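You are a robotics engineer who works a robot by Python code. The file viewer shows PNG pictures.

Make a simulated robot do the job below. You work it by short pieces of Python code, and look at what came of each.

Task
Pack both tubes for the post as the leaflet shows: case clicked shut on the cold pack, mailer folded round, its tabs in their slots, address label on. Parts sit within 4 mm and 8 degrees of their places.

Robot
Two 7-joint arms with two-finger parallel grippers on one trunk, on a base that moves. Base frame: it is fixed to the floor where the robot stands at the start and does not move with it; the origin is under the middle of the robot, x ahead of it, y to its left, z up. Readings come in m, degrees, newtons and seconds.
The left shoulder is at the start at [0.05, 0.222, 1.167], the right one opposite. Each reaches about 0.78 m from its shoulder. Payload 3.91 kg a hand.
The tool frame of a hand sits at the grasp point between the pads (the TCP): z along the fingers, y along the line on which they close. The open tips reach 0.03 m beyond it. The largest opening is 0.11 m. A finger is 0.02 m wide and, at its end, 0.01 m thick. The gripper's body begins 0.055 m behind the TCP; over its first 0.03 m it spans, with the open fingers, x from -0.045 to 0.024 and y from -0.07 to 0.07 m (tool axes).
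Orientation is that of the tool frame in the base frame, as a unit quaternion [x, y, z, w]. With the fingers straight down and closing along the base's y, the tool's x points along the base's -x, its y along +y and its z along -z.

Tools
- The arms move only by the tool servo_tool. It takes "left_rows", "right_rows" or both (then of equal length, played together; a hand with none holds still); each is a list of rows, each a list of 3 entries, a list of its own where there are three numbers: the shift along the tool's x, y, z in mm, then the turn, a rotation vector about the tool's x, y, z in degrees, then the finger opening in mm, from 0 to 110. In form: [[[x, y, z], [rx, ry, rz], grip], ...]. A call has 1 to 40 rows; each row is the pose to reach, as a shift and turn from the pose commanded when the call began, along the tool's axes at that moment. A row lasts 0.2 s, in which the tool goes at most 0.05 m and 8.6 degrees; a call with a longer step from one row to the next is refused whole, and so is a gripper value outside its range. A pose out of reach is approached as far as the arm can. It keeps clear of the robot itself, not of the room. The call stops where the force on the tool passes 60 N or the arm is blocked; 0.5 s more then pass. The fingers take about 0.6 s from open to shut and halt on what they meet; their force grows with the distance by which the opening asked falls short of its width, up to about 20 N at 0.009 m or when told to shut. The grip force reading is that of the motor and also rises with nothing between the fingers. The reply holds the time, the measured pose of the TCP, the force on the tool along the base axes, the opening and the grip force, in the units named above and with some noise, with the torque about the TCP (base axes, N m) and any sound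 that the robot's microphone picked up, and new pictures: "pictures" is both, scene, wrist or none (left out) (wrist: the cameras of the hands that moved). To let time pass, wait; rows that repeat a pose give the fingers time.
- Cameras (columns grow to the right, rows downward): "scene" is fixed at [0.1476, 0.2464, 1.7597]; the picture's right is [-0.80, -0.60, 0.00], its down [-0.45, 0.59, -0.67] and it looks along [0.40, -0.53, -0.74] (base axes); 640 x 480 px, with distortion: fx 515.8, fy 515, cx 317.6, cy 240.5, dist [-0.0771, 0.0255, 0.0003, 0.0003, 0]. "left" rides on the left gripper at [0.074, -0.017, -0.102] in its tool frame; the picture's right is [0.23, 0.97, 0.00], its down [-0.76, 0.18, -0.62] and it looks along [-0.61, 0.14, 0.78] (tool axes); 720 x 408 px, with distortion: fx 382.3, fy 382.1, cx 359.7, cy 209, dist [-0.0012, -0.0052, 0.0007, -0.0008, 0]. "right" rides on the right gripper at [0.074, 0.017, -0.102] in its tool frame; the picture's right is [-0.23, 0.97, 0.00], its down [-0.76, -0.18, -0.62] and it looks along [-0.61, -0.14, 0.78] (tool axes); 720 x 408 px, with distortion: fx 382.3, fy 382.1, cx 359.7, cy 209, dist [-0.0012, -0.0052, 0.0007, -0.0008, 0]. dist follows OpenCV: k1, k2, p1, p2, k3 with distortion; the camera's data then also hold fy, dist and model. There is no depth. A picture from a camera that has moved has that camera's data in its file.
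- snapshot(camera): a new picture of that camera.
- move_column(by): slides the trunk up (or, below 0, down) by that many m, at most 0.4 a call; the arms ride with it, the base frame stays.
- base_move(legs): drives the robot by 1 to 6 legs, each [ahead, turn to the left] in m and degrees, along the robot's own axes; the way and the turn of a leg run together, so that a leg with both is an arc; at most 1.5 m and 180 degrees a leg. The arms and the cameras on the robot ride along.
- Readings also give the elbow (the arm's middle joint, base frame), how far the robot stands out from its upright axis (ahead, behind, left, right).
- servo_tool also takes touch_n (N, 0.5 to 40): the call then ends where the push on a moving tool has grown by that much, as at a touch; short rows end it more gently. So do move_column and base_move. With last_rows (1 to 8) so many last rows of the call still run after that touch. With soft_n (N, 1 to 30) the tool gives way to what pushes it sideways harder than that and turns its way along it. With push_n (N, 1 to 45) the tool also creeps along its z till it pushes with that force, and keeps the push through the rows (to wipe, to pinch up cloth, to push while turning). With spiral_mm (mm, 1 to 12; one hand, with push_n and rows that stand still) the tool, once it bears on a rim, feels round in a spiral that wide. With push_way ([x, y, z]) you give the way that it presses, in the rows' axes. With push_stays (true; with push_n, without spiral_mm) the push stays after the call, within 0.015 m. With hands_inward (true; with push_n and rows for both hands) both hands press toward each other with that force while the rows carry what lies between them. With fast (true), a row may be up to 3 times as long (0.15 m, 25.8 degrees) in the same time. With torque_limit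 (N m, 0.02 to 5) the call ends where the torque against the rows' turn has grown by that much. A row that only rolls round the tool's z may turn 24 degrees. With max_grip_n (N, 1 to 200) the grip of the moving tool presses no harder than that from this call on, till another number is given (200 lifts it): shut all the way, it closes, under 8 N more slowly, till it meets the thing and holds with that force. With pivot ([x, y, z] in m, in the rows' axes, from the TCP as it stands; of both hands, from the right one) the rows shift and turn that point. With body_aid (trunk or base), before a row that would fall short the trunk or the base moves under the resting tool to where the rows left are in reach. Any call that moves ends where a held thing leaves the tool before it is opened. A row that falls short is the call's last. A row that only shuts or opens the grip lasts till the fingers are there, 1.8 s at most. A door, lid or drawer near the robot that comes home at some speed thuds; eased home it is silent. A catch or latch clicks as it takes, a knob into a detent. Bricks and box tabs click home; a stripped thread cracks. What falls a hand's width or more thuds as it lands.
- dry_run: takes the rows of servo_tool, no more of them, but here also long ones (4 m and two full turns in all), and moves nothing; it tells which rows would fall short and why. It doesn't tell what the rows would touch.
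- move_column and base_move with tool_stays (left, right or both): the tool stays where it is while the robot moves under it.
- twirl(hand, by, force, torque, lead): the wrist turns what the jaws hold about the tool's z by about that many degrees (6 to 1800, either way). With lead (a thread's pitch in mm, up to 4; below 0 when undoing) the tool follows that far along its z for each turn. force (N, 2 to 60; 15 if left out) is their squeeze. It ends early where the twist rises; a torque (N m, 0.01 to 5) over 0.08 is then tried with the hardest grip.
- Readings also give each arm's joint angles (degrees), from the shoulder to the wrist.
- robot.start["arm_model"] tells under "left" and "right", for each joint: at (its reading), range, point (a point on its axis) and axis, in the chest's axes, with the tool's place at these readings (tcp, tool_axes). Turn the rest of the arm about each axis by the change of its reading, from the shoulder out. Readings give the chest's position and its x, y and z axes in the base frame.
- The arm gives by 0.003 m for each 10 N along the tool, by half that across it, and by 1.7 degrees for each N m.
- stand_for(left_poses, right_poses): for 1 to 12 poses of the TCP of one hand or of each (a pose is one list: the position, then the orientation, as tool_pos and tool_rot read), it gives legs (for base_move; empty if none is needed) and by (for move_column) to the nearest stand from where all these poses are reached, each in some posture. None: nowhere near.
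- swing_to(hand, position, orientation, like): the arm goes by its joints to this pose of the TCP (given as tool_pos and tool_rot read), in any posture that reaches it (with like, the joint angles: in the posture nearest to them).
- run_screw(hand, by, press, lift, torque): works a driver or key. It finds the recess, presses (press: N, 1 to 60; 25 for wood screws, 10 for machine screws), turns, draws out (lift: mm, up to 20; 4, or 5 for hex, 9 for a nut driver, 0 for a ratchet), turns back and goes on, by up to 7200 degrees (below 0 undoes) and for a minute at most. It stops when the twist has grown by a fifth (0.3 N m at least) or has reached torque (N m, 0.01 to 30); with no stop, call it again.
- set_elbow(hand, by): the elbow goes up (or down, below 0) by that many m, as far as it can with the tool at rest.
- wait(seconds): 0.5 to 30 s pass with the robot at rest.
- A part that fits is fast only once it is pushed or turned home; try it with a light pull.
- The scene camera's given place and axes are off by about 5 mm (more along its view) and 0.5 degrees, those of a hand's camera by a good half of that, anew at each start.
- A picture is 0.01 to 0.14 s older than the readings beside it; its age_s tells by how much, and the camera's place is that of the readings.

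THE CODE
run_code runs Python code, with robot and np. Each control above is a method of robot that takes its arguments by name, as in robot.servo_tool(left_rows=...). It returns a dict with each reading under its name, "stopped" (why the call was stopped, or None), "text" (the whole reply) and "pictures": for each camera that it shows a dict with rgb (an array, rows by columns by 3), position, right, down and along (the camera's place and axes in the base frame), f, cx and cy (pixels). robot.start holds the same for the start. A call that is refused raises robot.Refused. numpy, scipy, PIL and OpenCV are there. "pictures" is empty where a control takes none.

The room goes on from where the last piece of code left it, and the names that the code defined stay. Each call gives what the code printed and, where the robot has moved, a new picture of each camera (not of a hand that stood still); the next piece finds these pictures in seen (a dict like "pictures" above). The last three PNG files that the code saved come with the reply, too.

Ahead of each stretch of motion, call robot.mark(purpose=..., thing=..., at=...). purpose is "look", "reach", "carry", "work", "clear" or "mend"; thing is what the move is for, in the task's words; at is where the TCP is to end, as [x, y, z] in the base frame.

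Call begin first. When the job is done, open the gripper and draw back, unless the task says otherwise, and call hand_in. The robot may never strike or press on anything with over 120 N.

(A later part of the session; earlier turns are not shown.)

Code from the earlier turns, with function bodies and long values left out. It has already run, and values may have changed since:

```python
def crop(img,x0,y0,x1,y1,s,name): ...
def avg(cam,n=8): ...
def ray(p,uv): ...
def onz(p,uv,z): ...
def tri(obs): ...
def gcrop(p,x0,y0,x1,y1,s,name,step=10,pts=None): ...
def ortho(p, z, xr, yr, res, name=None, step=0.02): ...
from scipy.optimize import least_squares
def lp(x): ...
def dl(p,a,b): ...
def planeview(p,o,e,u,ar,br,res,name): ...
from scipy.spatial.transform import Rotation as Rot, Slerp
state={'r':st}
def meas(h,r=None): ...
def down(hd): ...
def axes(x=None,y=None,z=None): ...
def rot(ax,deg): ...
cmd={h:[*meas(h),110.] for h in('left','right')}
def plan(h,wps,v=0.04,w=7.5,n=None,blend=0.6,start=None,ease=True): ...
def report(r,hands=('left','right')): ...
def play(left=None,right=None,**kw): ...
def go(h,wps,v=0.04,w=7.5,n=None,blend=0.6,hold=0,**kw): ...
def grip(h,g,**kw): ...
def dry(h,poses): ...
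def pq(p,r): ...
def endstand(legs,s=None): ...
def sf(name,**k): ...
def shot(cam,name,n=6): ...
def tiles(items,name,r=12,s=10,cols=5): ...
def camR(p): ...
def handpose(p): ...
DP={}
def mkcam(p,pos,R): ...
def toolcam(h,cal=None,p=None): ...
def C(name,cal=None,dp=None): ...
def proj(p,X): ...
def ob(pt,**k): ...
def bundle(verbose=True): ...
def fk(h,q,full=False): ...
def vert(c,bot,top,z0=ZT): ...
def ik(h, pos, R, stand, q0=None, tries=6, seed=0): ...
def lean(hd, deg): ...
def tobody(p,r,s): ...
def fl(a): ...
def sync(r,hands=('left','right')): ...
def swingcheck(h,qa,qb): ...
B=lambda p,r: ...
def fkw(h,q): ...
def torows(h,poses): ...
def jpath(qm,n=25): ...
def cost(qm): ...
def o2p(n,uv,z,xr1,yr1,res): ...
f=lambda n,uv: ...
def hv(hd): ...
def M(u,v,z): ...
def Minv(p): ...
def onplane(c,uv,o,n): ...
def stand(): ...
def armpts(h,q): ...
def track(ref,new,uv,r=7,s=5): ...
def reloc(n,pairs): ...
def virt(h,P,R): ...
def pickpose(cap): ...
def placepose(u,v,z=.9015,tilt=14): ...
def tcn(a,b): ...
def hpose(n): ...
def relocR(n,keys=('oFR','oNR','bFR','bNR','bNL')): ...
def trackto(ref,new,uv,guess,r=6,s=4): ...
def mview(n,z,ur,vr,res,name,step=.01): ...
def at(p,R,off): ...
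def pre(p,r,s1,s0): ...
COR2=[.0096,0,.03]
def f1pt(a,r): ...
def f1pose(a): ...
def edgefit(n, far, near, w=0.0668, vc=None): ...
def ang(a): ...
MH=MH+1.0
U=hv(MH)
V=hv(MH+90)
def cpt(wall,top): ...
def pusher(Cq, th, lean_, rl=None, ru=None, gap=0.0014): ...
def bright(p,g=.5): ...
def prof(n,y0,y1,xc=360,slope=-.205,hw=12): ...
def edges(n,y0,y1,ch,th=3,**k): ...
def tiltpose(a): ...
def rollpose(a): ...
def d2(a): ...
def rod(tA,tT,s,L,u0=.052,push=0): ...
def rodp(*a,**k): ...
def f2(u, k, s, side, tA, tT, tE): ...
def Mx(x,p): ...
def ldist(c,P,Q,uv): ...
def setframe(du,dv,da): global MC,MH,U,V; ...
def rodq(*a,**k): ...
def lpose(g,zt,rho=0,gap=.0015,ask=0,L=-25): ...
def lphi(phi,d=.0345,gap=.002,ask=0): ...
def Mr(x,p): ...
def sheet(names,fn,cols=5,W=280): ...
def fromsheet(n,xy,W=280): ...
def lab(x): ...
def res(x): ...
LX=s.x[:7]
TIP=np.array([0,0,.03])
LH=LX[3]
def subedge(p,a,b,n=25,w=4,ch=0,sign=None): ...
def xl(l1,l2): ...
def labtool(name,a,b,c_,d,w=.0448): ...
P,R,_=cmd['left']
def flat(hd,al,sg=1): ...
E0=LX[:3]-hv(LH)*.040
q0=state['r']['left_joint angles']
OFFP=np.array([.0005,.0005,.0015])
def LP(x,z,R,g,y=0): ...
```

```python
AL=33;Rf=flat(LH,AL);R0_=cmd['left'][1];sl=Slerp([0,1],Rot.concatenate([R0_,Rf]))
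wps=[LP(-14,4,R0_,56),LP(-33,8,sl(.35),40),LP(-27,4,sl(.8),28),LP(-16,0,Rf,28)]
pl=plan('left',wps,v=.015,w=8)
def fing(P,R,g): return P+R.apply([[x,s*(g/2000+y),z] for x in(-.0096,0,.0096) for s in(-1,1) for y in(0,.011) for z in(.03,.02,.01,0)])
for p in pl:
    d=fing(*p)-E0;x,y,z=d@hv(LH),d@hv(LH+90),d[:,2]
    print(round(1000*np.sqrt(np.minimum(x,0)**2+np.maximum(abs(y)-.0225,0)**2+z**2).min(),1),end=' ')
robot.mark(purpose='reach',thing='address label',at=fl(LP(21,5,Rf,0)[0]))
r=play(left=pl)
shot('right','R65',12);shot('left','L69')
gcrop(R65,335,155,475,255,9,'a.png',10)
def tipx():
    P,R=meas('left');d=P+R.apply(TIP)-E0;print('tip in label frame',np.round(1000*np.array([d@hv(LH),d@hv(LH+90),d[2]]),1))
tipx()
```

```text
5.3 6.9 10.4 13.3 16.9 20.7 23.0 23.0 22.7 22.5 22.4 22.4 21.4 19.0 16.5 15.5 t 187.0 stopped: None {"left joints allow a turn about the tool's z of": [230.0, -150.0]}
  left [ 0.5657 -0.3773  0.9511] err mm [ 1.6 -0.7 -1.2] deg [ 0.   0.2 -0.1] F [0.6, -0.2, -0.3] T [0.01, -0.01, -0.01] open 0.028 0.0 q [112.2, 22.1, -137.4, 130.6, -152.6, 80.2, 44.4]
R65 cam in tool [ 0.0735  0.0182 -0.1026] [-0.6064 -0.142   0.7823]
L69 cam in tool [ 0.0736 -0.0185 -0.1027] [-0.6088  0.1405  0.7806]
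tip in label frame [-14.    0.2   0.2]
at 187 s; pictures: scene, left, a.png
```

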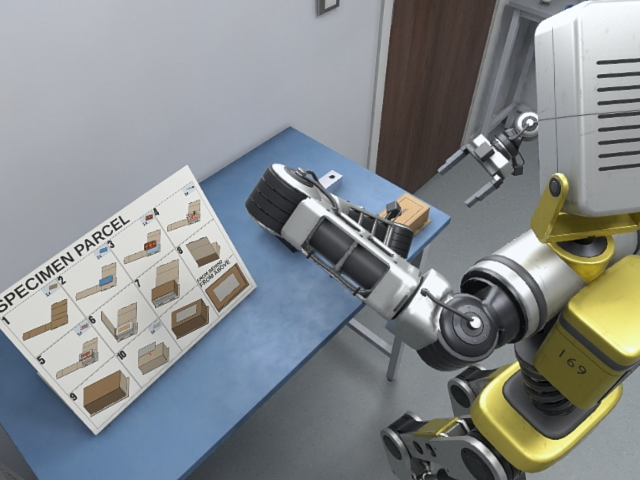

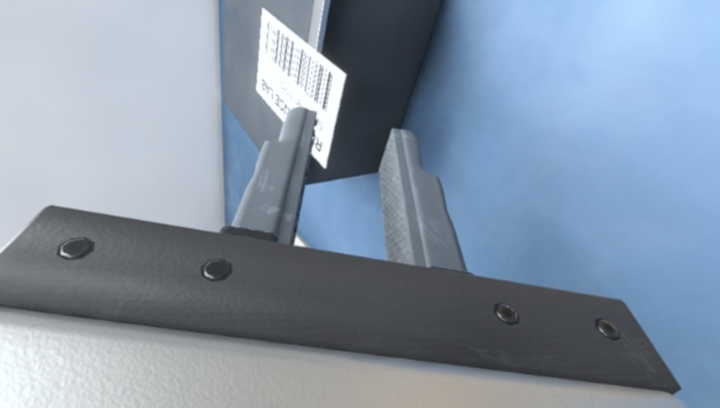

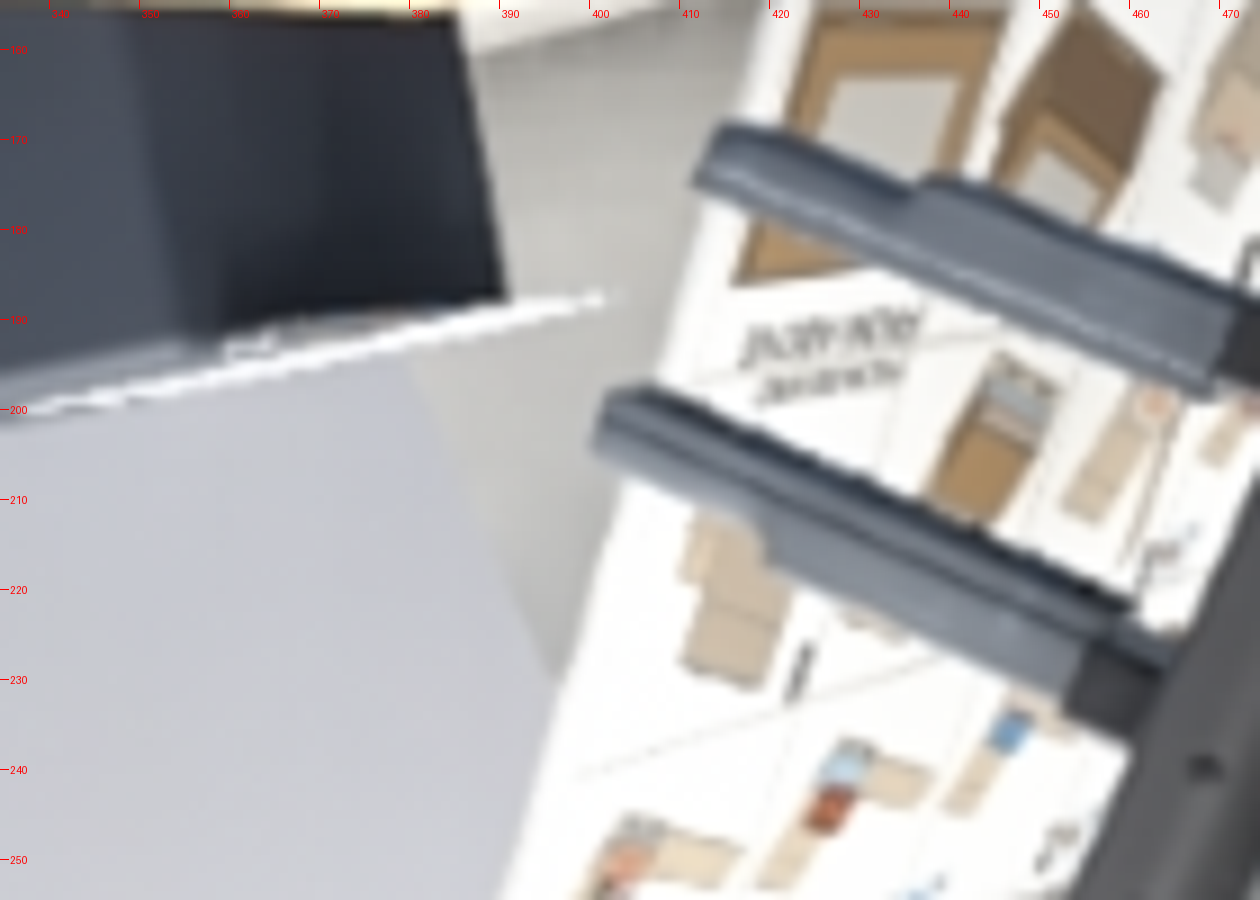

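```python
a,b,c_,d=(256,90),(263,8),(347,74),(326,169)
eF=subedge(L69,a,b,w=3);eR=subedge(L69,b,(305,41),w=2.5);eN=subedge(L69,c_,d,w=2.5)
uv=[a,xl(eF,eR),xl(eR,eN),d];print(uv)
tiles([(L69,p) for p in uv],'a.png',r=9,s=12,cols=4)
cam=virt('left',*meas('left'))
def res(x): return np.r_[(proj(cam,lab(np.r_[x[:3],LH,.080,.045,0]))-uv).ravel()]
s=least_squares(res,LX[:3],x_scale=.001);dd=s.x-hv(LH)*.04-E0;print(s.x,s.fun.round(1),1000*dd@hv(LH),1000*dd@hv(LH+90),1000*dd[2])
```

```text
[(256, 90), array([261.5425,   6.2474], dtype=float32), array([345.8262,  74.6548], dtype=float32), (326, 169)]
[ 0.6407 -0.3949  0.935 ] [ 0.6  1.6  1.3  0.2 -0.3 -2.2 -1.4  1.1] -2.0379859631874653 -0.26768753332318856 0.4515394938278128
at 187 s; pictures: a.png
```

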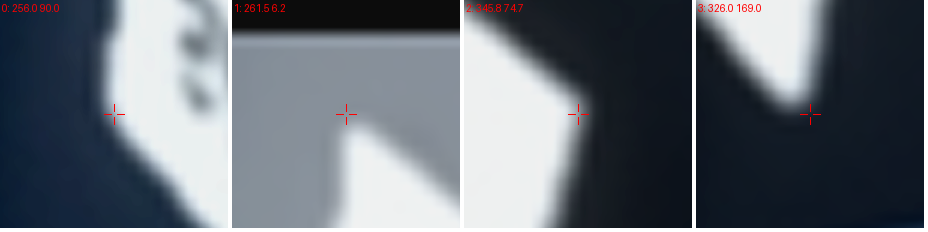

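```python
OFFP=OFFP-hv(LH)*.0033
pl=plan('left',[LP(22.8,.8,Rf,28)],n=5)+[LP(21.7,3.5,Rf,17),LP(20.8,5,Rf,0),LP(20.8,5,Rf,0),LP(20.8,5,Rf,0)]
r=play(left=pl)
shot('right','R66',12);shot('left','L70')
gcrop(R66,325,155,465,255,9,'a.png',10)
gcrop(L70,220,0,460,220,4,'b.png',20)
tipx()
```

```text
t 188.9 stopped: None {'left_mean force': [0.17, 0.04, 0.33], 'right_mean force': [0.18, 0.11, -0.22], "left joints allow a turn about the tool's z of": [220.0, -160.0]}
  left [ 0.598  -0.385   0.9571] err mm [ 1.2 -1.  -0.2] deg [0.1 0.2 0.1] F [-0.6, -0.1, -0.2] T [0.02, -0.01, 0.0] open 0.0006 19.5 q [110.6, 25.5, -134.4, 124.6, -152.3, 75.5, 37.5]
R66 cam in tool [ 0.0734  0.0182 -0.1025] [-0.6065 -0.142   0.7822]
L70 cam in tool [ 0.0742 -0.0188 -0.1016] [-0.6065  0.1423  0.7823]
tip in label frame [19.2 -0.1  6.2]
at 189 s; pictures: scene, left, a.png, b.png
```

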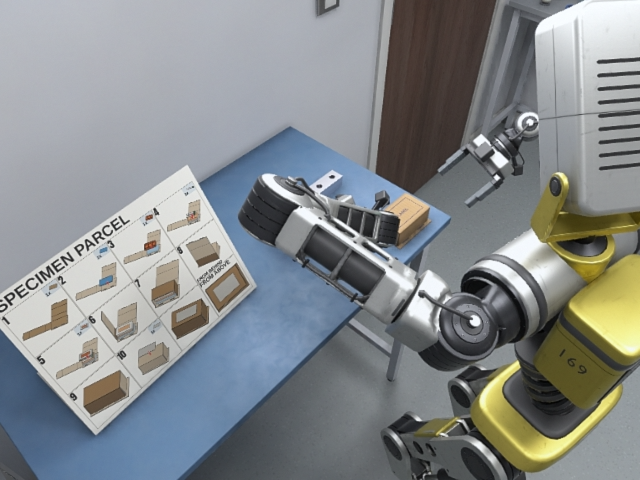

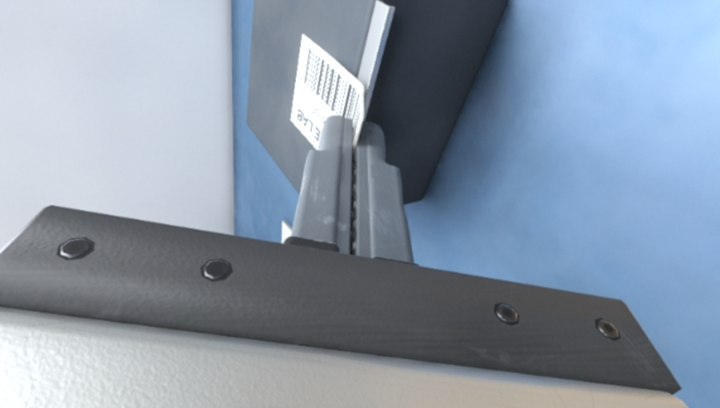

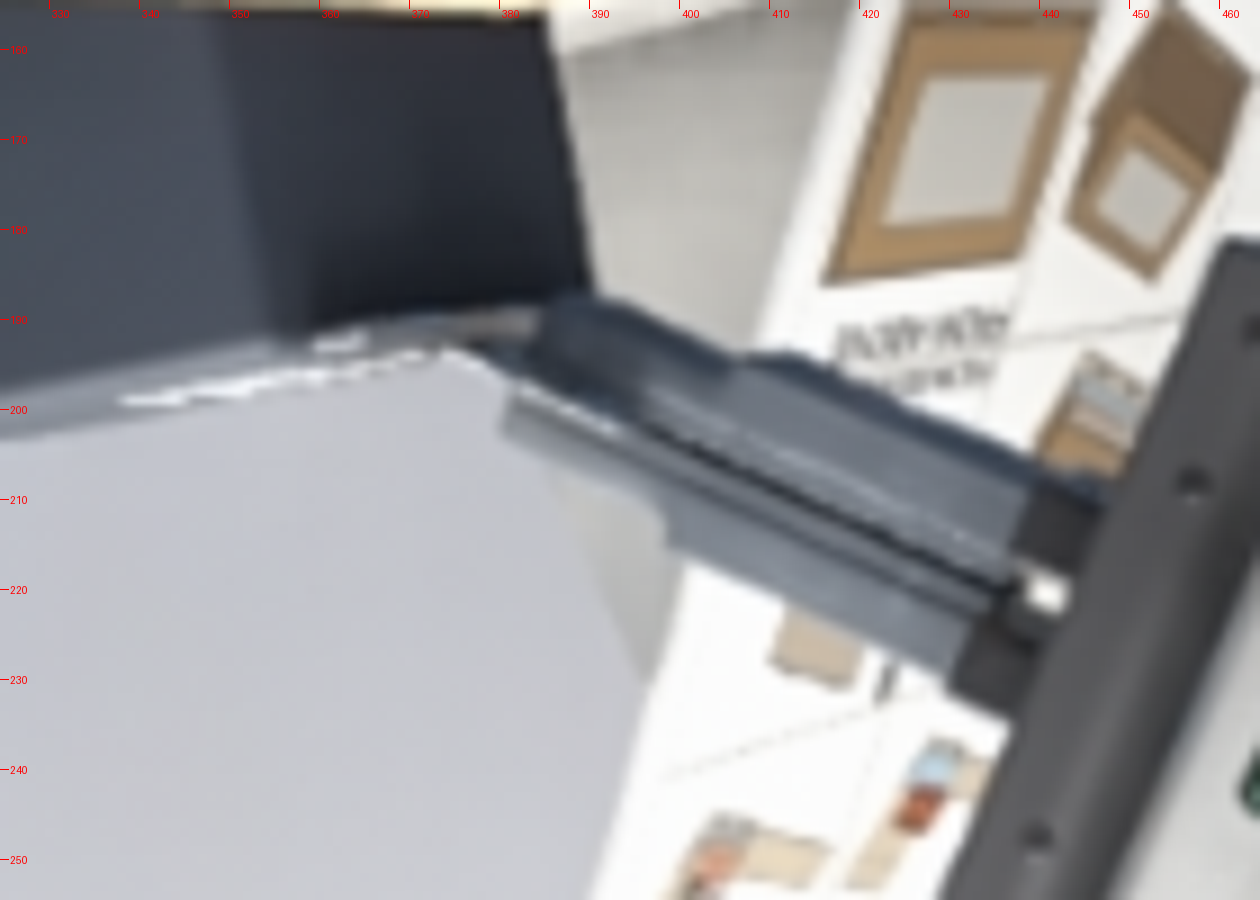

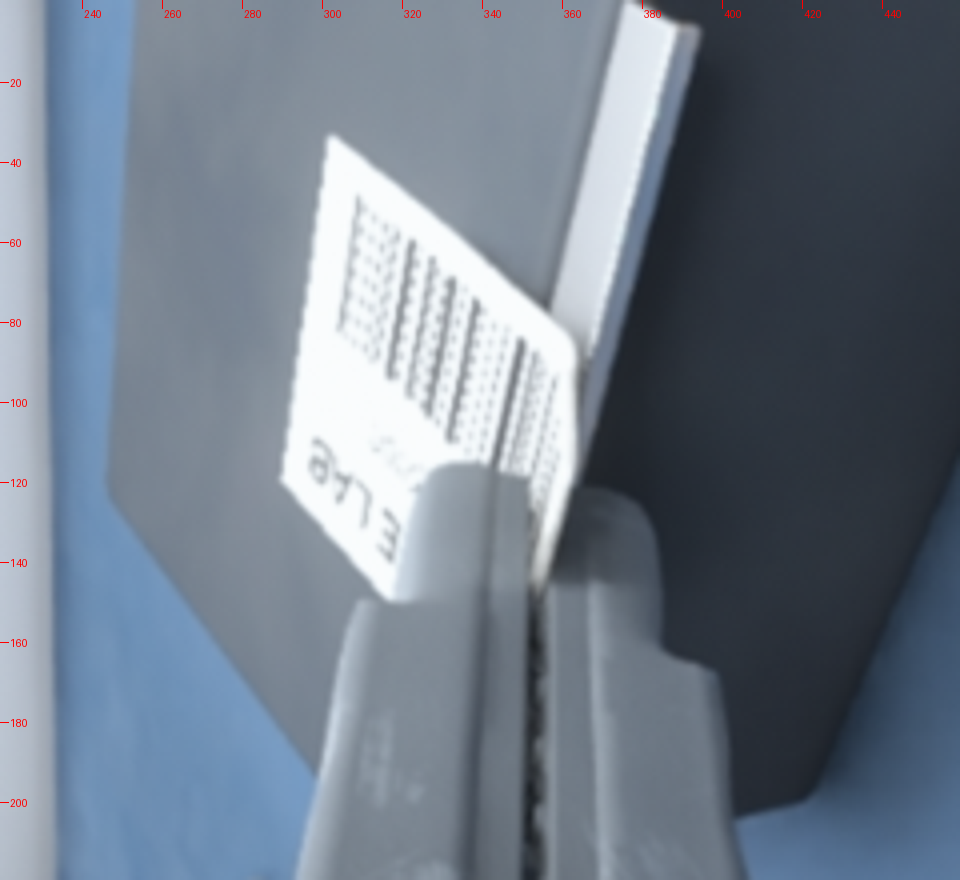

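```python
wps=[LP(25,11,flat(LH,36),0),LP(39,35,flat(LH,42),0),LP(54,58,flat(LH,45),0),LP(55,72,flat(LH,45),0)]
robot.mark(purpose='work',thing='address label, peel it off the dispenser',at=fl(wps[-1][0]))
r=go('left',wps,v=.006,touch_n=9)
shot('right','R67',12);shot('left','L71')
gcrop(R67,305,175,465,295,8,'a.png',10)
gcrop(L71,250,0,490,220,4,'b.png',20)
tipx()
```

```text
t 192.7 stopped: None {"left joints allow a turn about the tool's z of": [190.0, -210.0]}
  left [ 0.6366 -0.3929  1.0283] err mm [ 2.6 -0.4 -0.9] deg [-0.3  0.2  0.1] F [-0.4, 0.3, -0.3] T [0.0, 0.01, 0.01] open 0.0006 19.1 q [120.0, 31.9, -124.6, 115.2, -123.1, 63.3, 10.7]
R67 cam in tool [ 0.0735  0.0182 -0.1026] [-0.6065 -0.1421  0.7823]
L71 cam in tool [ 0.0739 -0.0164 -0.1032] [-0.6062  0.1413  0.7827]
tip in label frame [54.7  0.6 72.5]
at 193 s; pictures: scene, left, a.png, b.png
```

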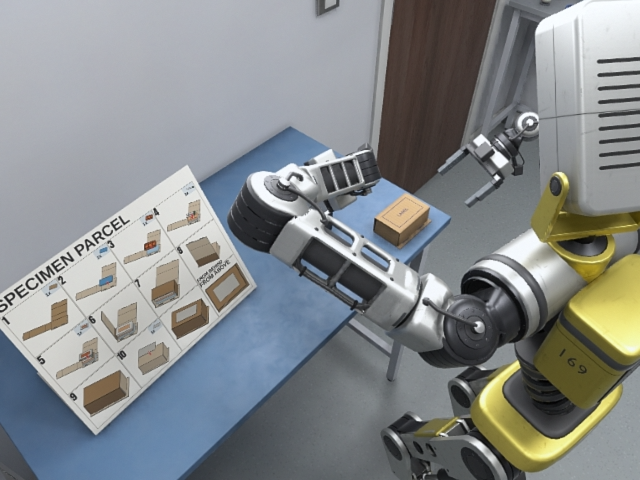

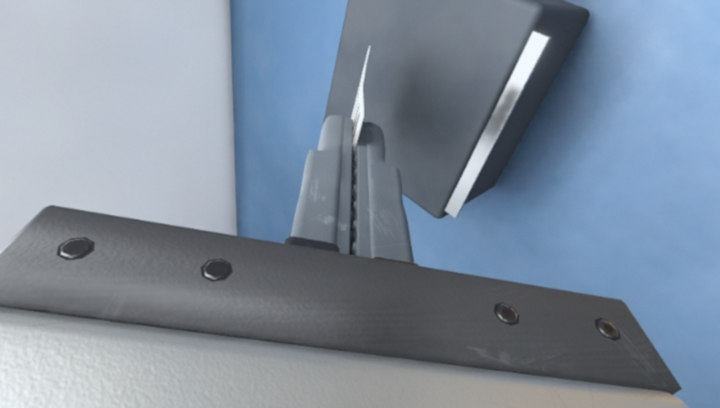

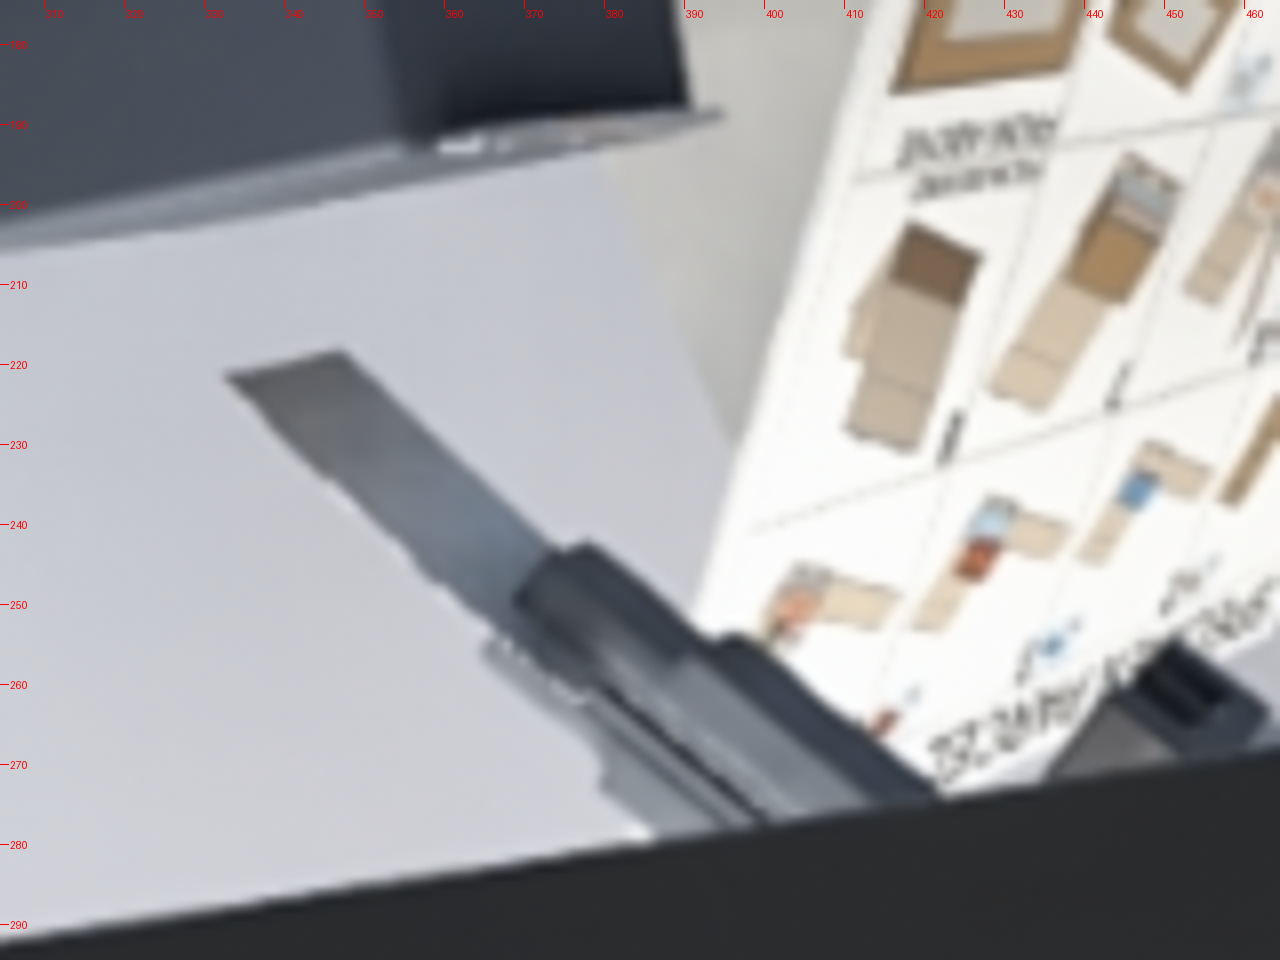

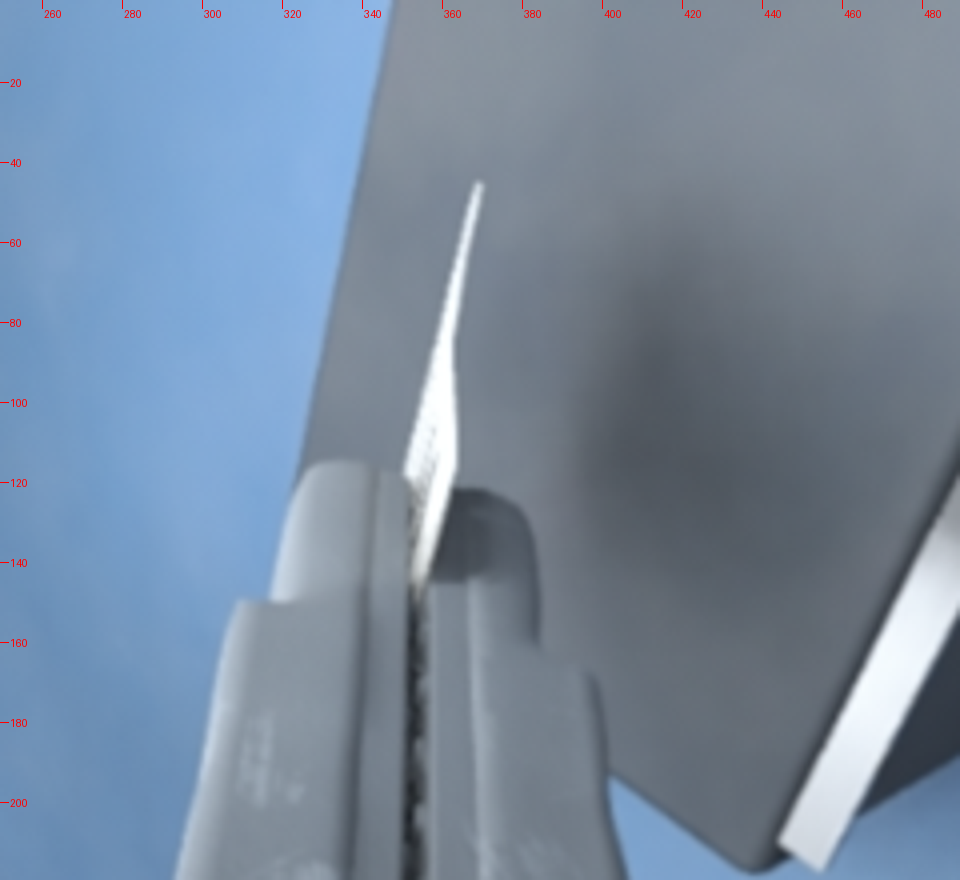

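```python
cl=virt('left',np.zeros(3),Rot.identity());P,R=handpose(L71);cr=C('R67')
def lt(x):  # x0 offset, free length, yaw in plane, droop angle
    Rr=Rot.from_euler('yx',[x[2],-x[3]],degrees=True);o=np.array([x[0],0,.03]);Ry=Rot.from_euler('y',x[2],degrees=True)
    return np.r_[o+Rr.apply([[.0225,0,x[1]],[-.0225,0,x[1]]]),o+Ry.apply([[.0225,0,x[1]-.08]])]
def res(x):
    X=lt(x);return np.r_[(proj(cl,X[[0,2]])-[(369.5,44.3),(354,149.5)]).ravel(),(proj(cr,P+x[4:]+R.apply(X))-[(332,221.4),(347.2,217.8),(377.5,262)]).ravel(),x[4:]/.0015]
s=least_squares(res,[0,.061,0,0,0,0,0],x_scale=[.001,.001,1,1,.001,.001,.001]);print(s.x,s.fun.round(1));print(lt(s.x));LT0=lt(s.x)
q=state['r']['right_joint angles']
for dh,L,u,z in[(-5,38,.07,.925),(0,28,.035,.906),(0,10,.01,.906),(0,0,.01,.906),(0,0,-.03,.906)]:
    P,R=at(M(u,0,z),lean(MH+dh,L),COR2);e,q=ik('right',P,R,stand(),q0=q);print(dh,L,u,e,q,proj(virt('right',P,R),[M(.046,.026,.906),M(.046,-.026,.906),M(.04,.0225,.916),M(.04,-.0225,.916)]).round(0).tolist())
```

```text
[-0.0093  0.0605  9.1687  4.1713  0.0003  0.0003 -0.0003] [ 0.5  1.1  0.8 -0.6  0.1  2.  -2.9 -1.3  2.6 -0.6  0.2  0.2 -0.2]
[[ 0.0225  0.0041  0.086 ]
 [-0.0219  0.0046  0.0931]
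 [ 0.0098  0.      0.0071]]
-5 38 0.07 0.0 [ 64.  50. -65.  97. -75.  74. 123.] [[309.0, 131.0], [419.0, 103.0], [323.0, 154.0], [416.0, 131.0]]
0 28 0.035 0.0 [ 68.  42. -71.  98. -84.  78. 130.] [[277.0, 133.0], [419.0, 102.0], [293.0, 163.0], [415.0, 138.0]]
0 10 0.01 0.0 [ 76.  30. -79.  99. -95.  87. 145.] [[248.0, 64.0], [408.0, 25.0], [262.0, 94.0], [404.0, 62.0]]
0 0 0.01 0.0 [ 82.  25. -87.  97. -97.  91. 150.] [[252.0, 56.0], [406.0, 18.0], [262.0, 82.0], [401.0, 49.0]]
0 0 -0.03 0.0 [ 83.  19. -88.  94. -97.  90. 154.] [[194.0, -91.0], [382.0, -149.0], [204.0, -67.0], [375.0, -117.0]]
at 193 s; pictures: none, as the robot has not moved
```

```python
OFFQ=np.array([.002,.0005,.0015])
def QP(u,v,z,R,g=0): return (*at(M(u,v,z)+OFFQ,R,TIP),g)
wps=[(*at([.575,-.465,1.003],flat(-58,45),TIP),0),QP(-.001,0,.967,flat(MH,44))]
pl=plan('left',wps,v=.03,w=7)
pr=plan('right',[(*at(M(.072,0,.925),lean(MH-4,36),COR2),23)],n=len(pl)-2)
dry('left',pl)
robot.mark(purpose='carry',thing='address label',at=fl(QP(-.018,0,.923,flat(MH,40))[0]))
r=play(left=pl,right=[tuple(cmd['right'])]*2+pr)
shot('right','R68',10);shot('left','L72');shot('scene','S31')
gcrop(R68,260,70,480,270,5,'a.png',20)
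gcrop(L72,320,0,560,220,4.5,'b.png',20)
```

```text
every row is in reach
t 195.9 stopped: None {"left joints allow a turn about the tool's z of": [70.0, -360.0], "right joints allow a turn about the tool's z of": [50.0, -290.0]}
  left [ 0.5044 -0.5344  0.9894] err mm [ 2.  -2.5  0.1] deg [-0.3  0.5 -0.1] F [-0.4, -0.3, -0.2] T [0.02, 0.02, 0.02] open 0.0006 19.2 q [104.1, 28.7, -114.7, 106.4, -73.0, 23.8, -102.0]
  right [ 0.4867 -0.6375  0.955 ] err mm [-0.7 -1.5  0.1] deg [ 0.1 -0.4 -0.4] F [0.3, -0.7, 0.8] T [-0.01, 0.01, 0.01] open 0.0229 0.0 q [62.8, 48.8, -62.4, 96.8, -77.3, 76.9, 124.0]
R68 cam in tool [ 0.0743  0.0182 -0.1019] [-0.6073 -0.1413  0.7819]
L72 cam in tool [ 0.0748 -0.0172 -0.1031] [-0.6064  0.1416  0.7824]
at 196 s; pictures: scene, right, left, a.png, b.png
```

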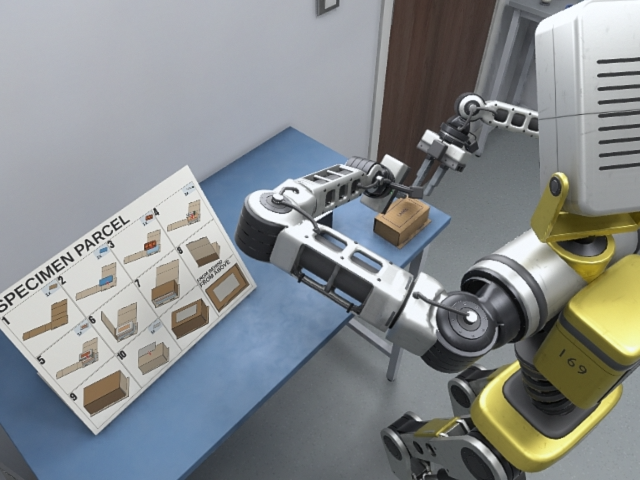

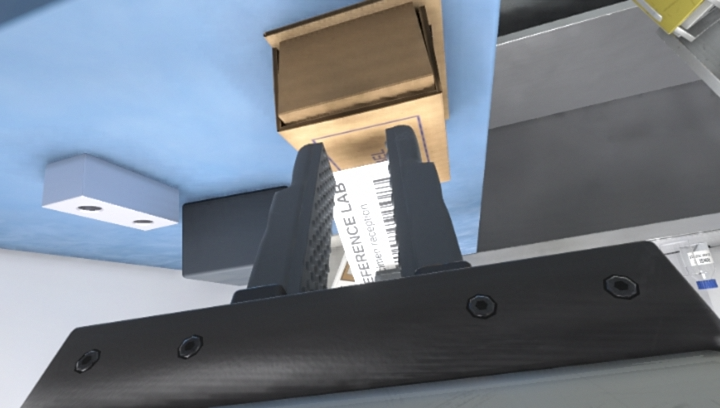

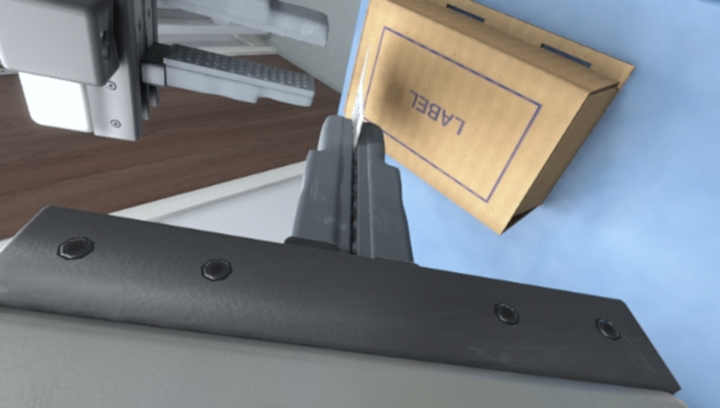

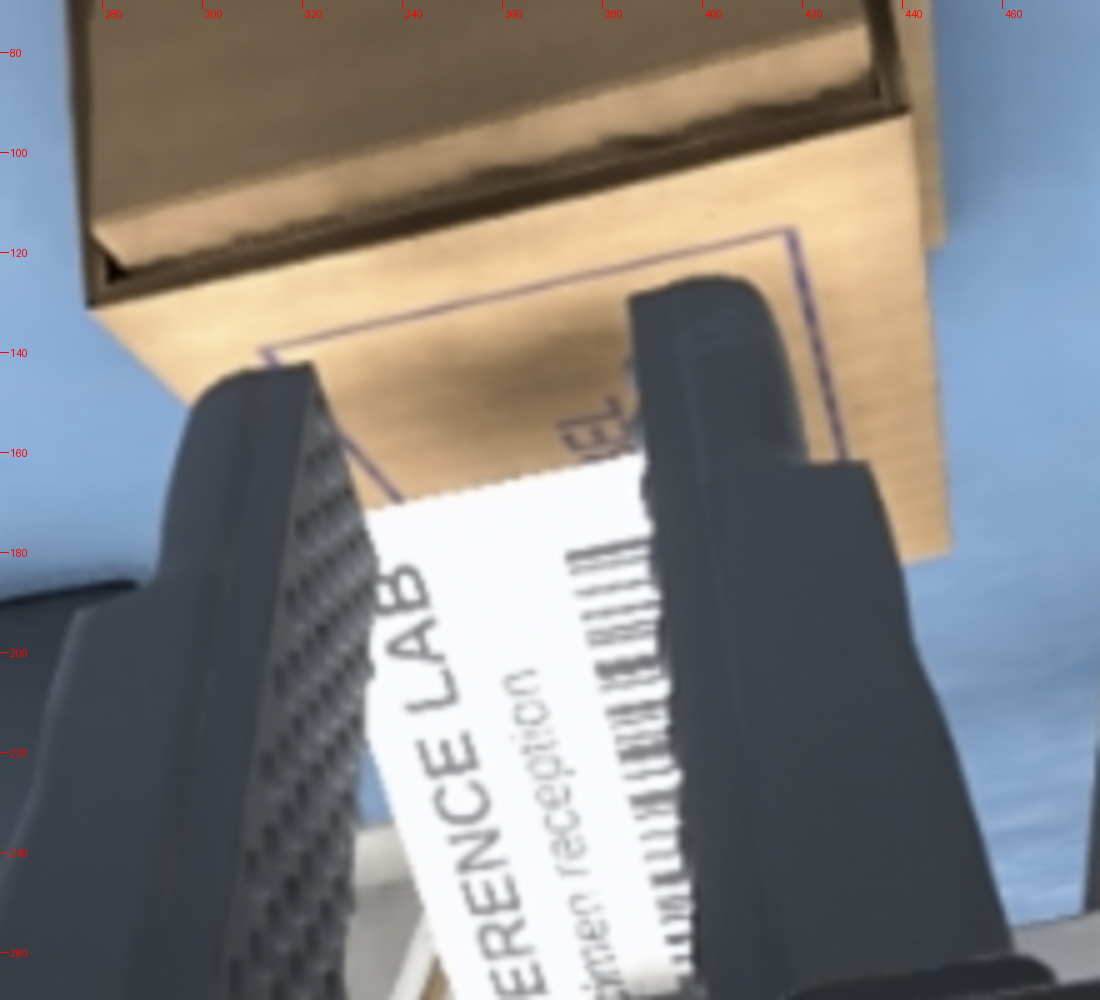

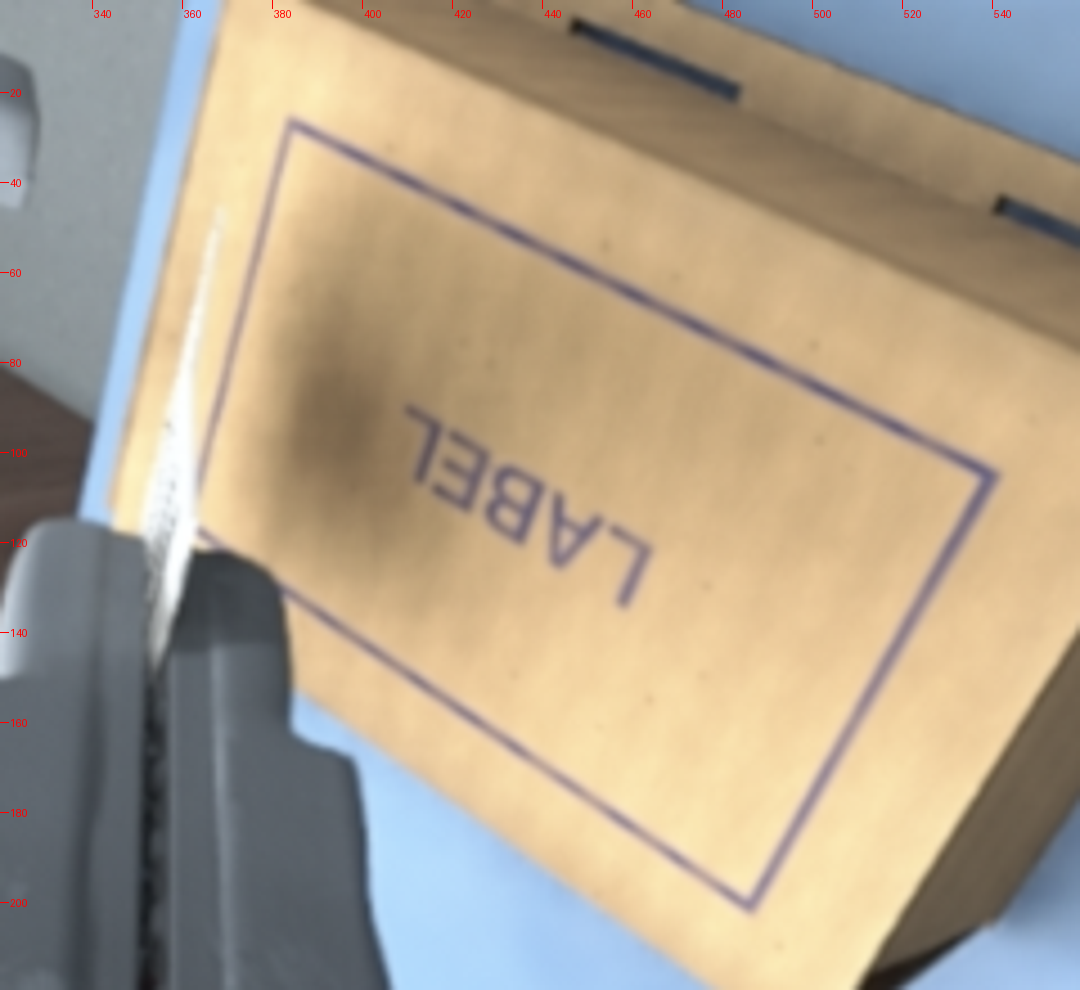

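```python
mview('L72',.906,(-.07,.07),(-.05,.05),.00012,'a.png')
c=C('L72')
for uv in[(384,26.5),(363,117),(540,105.5),(486.5,201),(588.5,94),(501,235),(343.5,112)]:print(uv,Minv(onz(c,uv,.906)))
c=C('R68')
for uv in[(312.3,139.5),(418,115.5),(277,131),(441.5,92),(449.5,180)]:print(uv,Minv(onz(c,uv,.906)))
# label texture from L64
c=C('L64');P,R=handpose(L64)
im=planeview(c,np.array([*(P+R.apply([-.0114,0,.048]))[:2],.9335]),hv(LH),hv(LH+90),(-.005,.06),(-.028,.028),.0001,'b.png')
im=planeview(C('R13'),np.array([*LX[:2],.9349]),hv(LH),hv(LH+90),(-.045,.045),(-.028,.028),.0001,'c.png')
```

```text
(384, 26.5) [[ 0.0504 -0.024   0.906 ]]
(363, 117) [[0.0485 0.0272 0.906 ]]
(540, 105.5) [[-0.0411 -0.0235  0.906 ]]
(486.5, 201) [[-0.0411  0.0273  0.906 ]]
(588.5, 94) [[-0.0551 -0.035   0.906 ]]
(501, 235) [[-0.0555  0.0384  0.906 ]]
(343.5, 112) [[0.0648 0.0321 0.906 ]]
(312.3, 139.5) [[0.042  0.0263 0.906 ]]
(418, 115.5) [[ 0.0406 -0.0254  0.906 ]]
(277, 131) [[0.0576 0.0373 0.906 ]]
(441.5, 92) [[ 0.0558 -0.037   0.906 ]]
(449.5, 180) [[-0.0635 -0.0366  0.906 ]]
at 196 s; pictures: a.png, b.png, c.png
```

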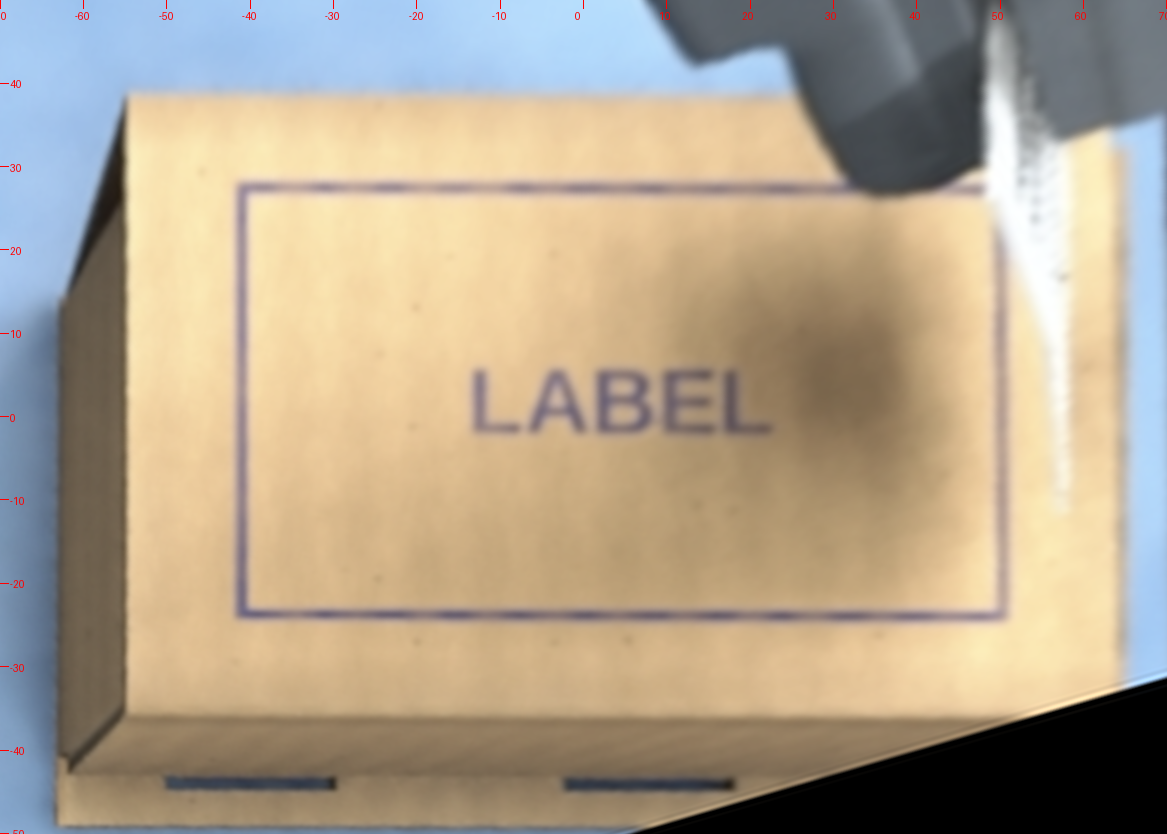

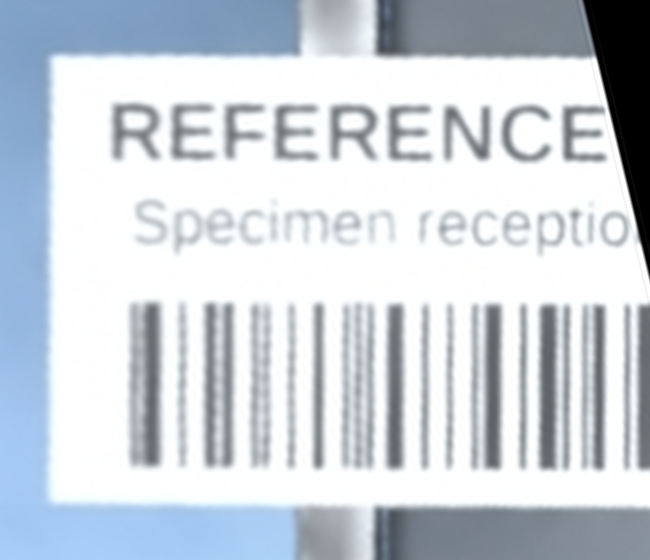

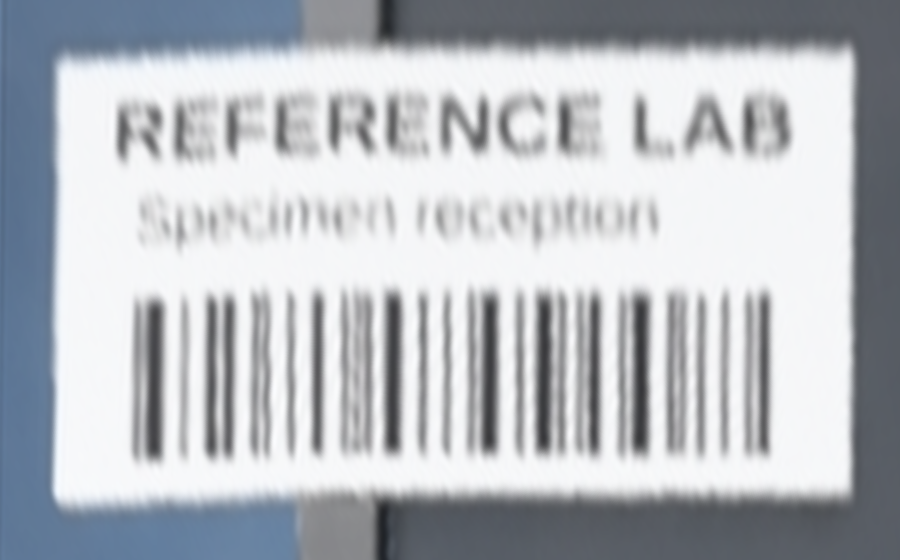

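```python
def res(x):
    du,dv,da,z,a,b,hw,hd=x[:8];dl,dr=x[8:14],x[14:20];f=lambda u,v:Mx((du,dv,da),(u,v,z))
    cl,cr=C('L72',dp={'L72':dl}),C('R68',dp={'R68':dr})
    o=np.r_[proj(cl,[f(a,-b),f(-a,-b),f(-a,b),f(-hw,-hd),f(-hw,hd)])-[(384,26.5),(540,105.5),(486.5,201),(588.5,94),(501,235)],
            proj(cr,[f(a,b),f(a,-b),f(hw,hd),f(hw,-hd),f(-hw,-hd)])-[(312.3,139.5),(418,115.5),(277,131),(441.5,92),(449.5,180)]]
    sg=np.array([.001]*3+[.003]*3);return np.r_[o.ravel()/.5,dl/sg,dr/sg]
s=least_squares(res,[0,0,0,.907,.045,.025,.058,.037]+[0]*12,x_scale=[.001,.001,1]+[.001]*17);print(s.x,s.fun.round(1))
DP['L72'],DP['R68']=s.x[8:14],s.x[14:20];setframe(*s.x[:3]);ZP,OA,OB,HW,HD=s.x[3:8]
def labfit(ln,rn,ptsR,linesR,cornerL):
    cl,cr=C(ln),C(rn);P,R=hpose(ln)
    def X(x,a,b): # a from the far edge back (m), b to the label's left
        Rr=Rot.from_euler('zyx',x[3:6],degrees=True);return M(*(x[:3]+Rr.apply([-a,b,0])))
    def res(x):
        o=[proj(cr,[X(x,a,b)])[0]-uv for a,b,uv in ptsR]+[proj(cl,[X(x,0,-.0225)])[0]-cornerL]
        l=[ldist(cr,X(x,*p),X(x,*q),uv) for p,q,uv in linesR]
        t=R.inv().apply(X(x,.058,0)-P)
        return np.r_[np.concatenate(o)/.7,np.array(l)/.5,t[1]/.001]
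    s=least_squares(res,[.04,0,.92,0,46,0],x_scale=[.001]*3+[1]*3);print('far edge mid, yaw, pitch, roll',s.x,s.fun.round(1))
    print('in tool',[R.inv().apply(X(s.x,a,b)-P).round(4).tolist() for a,b in[(0,-.0225),(0,.0225),(.058,0)]],'tip',Minv(P+R.apply(TIP)));return s.x
e=subedge(R68,(335,171),(387,160),ch=2,w=3);e2=subedge(R68,(334,214),(343,243),w=3)
xx=labfit('L72','R68',[(.008,-.0022,(373,179.5)),(.0192,.004,(367,203.5)),(.0215,.012,(352.5,209.5)),(.006,.012,(344,183))],
  [((0,0),(0,.01),e[0]+k*e[1]) for k in(-25,25)]+[((0,.0225),(.02,.0225),e2[0]+k*e2[1]) for k in(-15,15)]+[((0,.0225),(.02,.0225),(350.5,268)),((0,-.0022),(.02,-.0022),(390,253))],(369,44))
print('raw tip',Minv(meas('left')[0]+meas('left')[1].apply(TIP)),'cmd tip',Minv(cmd['left'][0]+cmd['left'][1].apply(TIP)))
P,R=hpose('R68');print('right corner',Minv(P+R.apply(COR2)),'cmd',Minv(cmd['right'][0]+cmd['right'][1].apply(COR2)))
```

```text
[ 0.0027  0.     -0.1611  0.9093  0.0447  0.025   0.0587  0.036  -0.0003
  0.     -0.0001  0.     -0.001  -0.0015  0.0003 -0.      0.0001  0.0021
 -0.0041  0.0011] [ 0.   0.8 -0.1 -0.9 -0.2 -0.4  1.1  0.7 -1.2 -0.2  0.  -0.4 -0.4 -2.1
  0.6  2.  -0.1 -0.3 -0.2  1.3 -0.3  0.  -0.1  0.  -0.3 -0.5  0.3 -0.
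  0.1  0.7 -1.4  0.4]
far edge mid, yaw, pitch, roll [ 0.037   0.0035  0.9245  2.7308 48.8312 -4.2254] [-0.   0.9 -1.3 -0.7 -1.   0.2 -0.7 -2.2  0.1  0.5 -0.2  1.8  0.7 -0.1
 -1.8  3.5 -0.4]
in tool [[0.0221, 0.0038, 0.0892], [-0.0228, 0.0059, 0.0891], [-0.0005, -0.0004, 0.0314]] tip [-0.0024  0.0034  0.9688]
raw tip [-0.0021  0.004   0.9687] cmd tip [-0.0045  0.0019  0.9685]
right corner [ 0.0705 -0.0001  0.9252] cmd [0.0693 0.0002 0.925 ]
at 196 s; pictures: none, as the robot has not moved
```

```python
P,R,_=cmd['left']
r=go('left',[(P+.0028*U-.0037*V+[0,0,-.012],rot([0,0,1],-.1)*R,0)],n=4,hold=1)
shot('right','R69',10);shot('left','L73',10)
gcrop(R69,280,90,460,270,6,'a.png',10)
gcrop(L73,320,0,580,240,4.2,'b.png',20)
```

```text
t 197.2 stopped: None {"left joints allow a turn about the tool's z of": [70.0, -360.0]}
  left [ 0.5007 -0.5361  0.9787] err mm [ 2.3 -1.8  1.4] deg [-0.2  0.3  0.1] F [-1.2, -0.7, -0.1] T [0.02, -0.02, 0.01] open 0.0006 19.2 q [103.6, 27.7, -116.2, 106.5, -75.3, 21.8, -100.1]
R69 cam in tool [ 0.0744  0.0183 -0.1018] [-0.6077 -0.1422  0.7815]
L73 cam in tool [ 0.0743 -0.0167 -0.1028] [-0.6064  0.141   0.7825]
at 197 s; pictures: scene, left, a.png, b.png
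```

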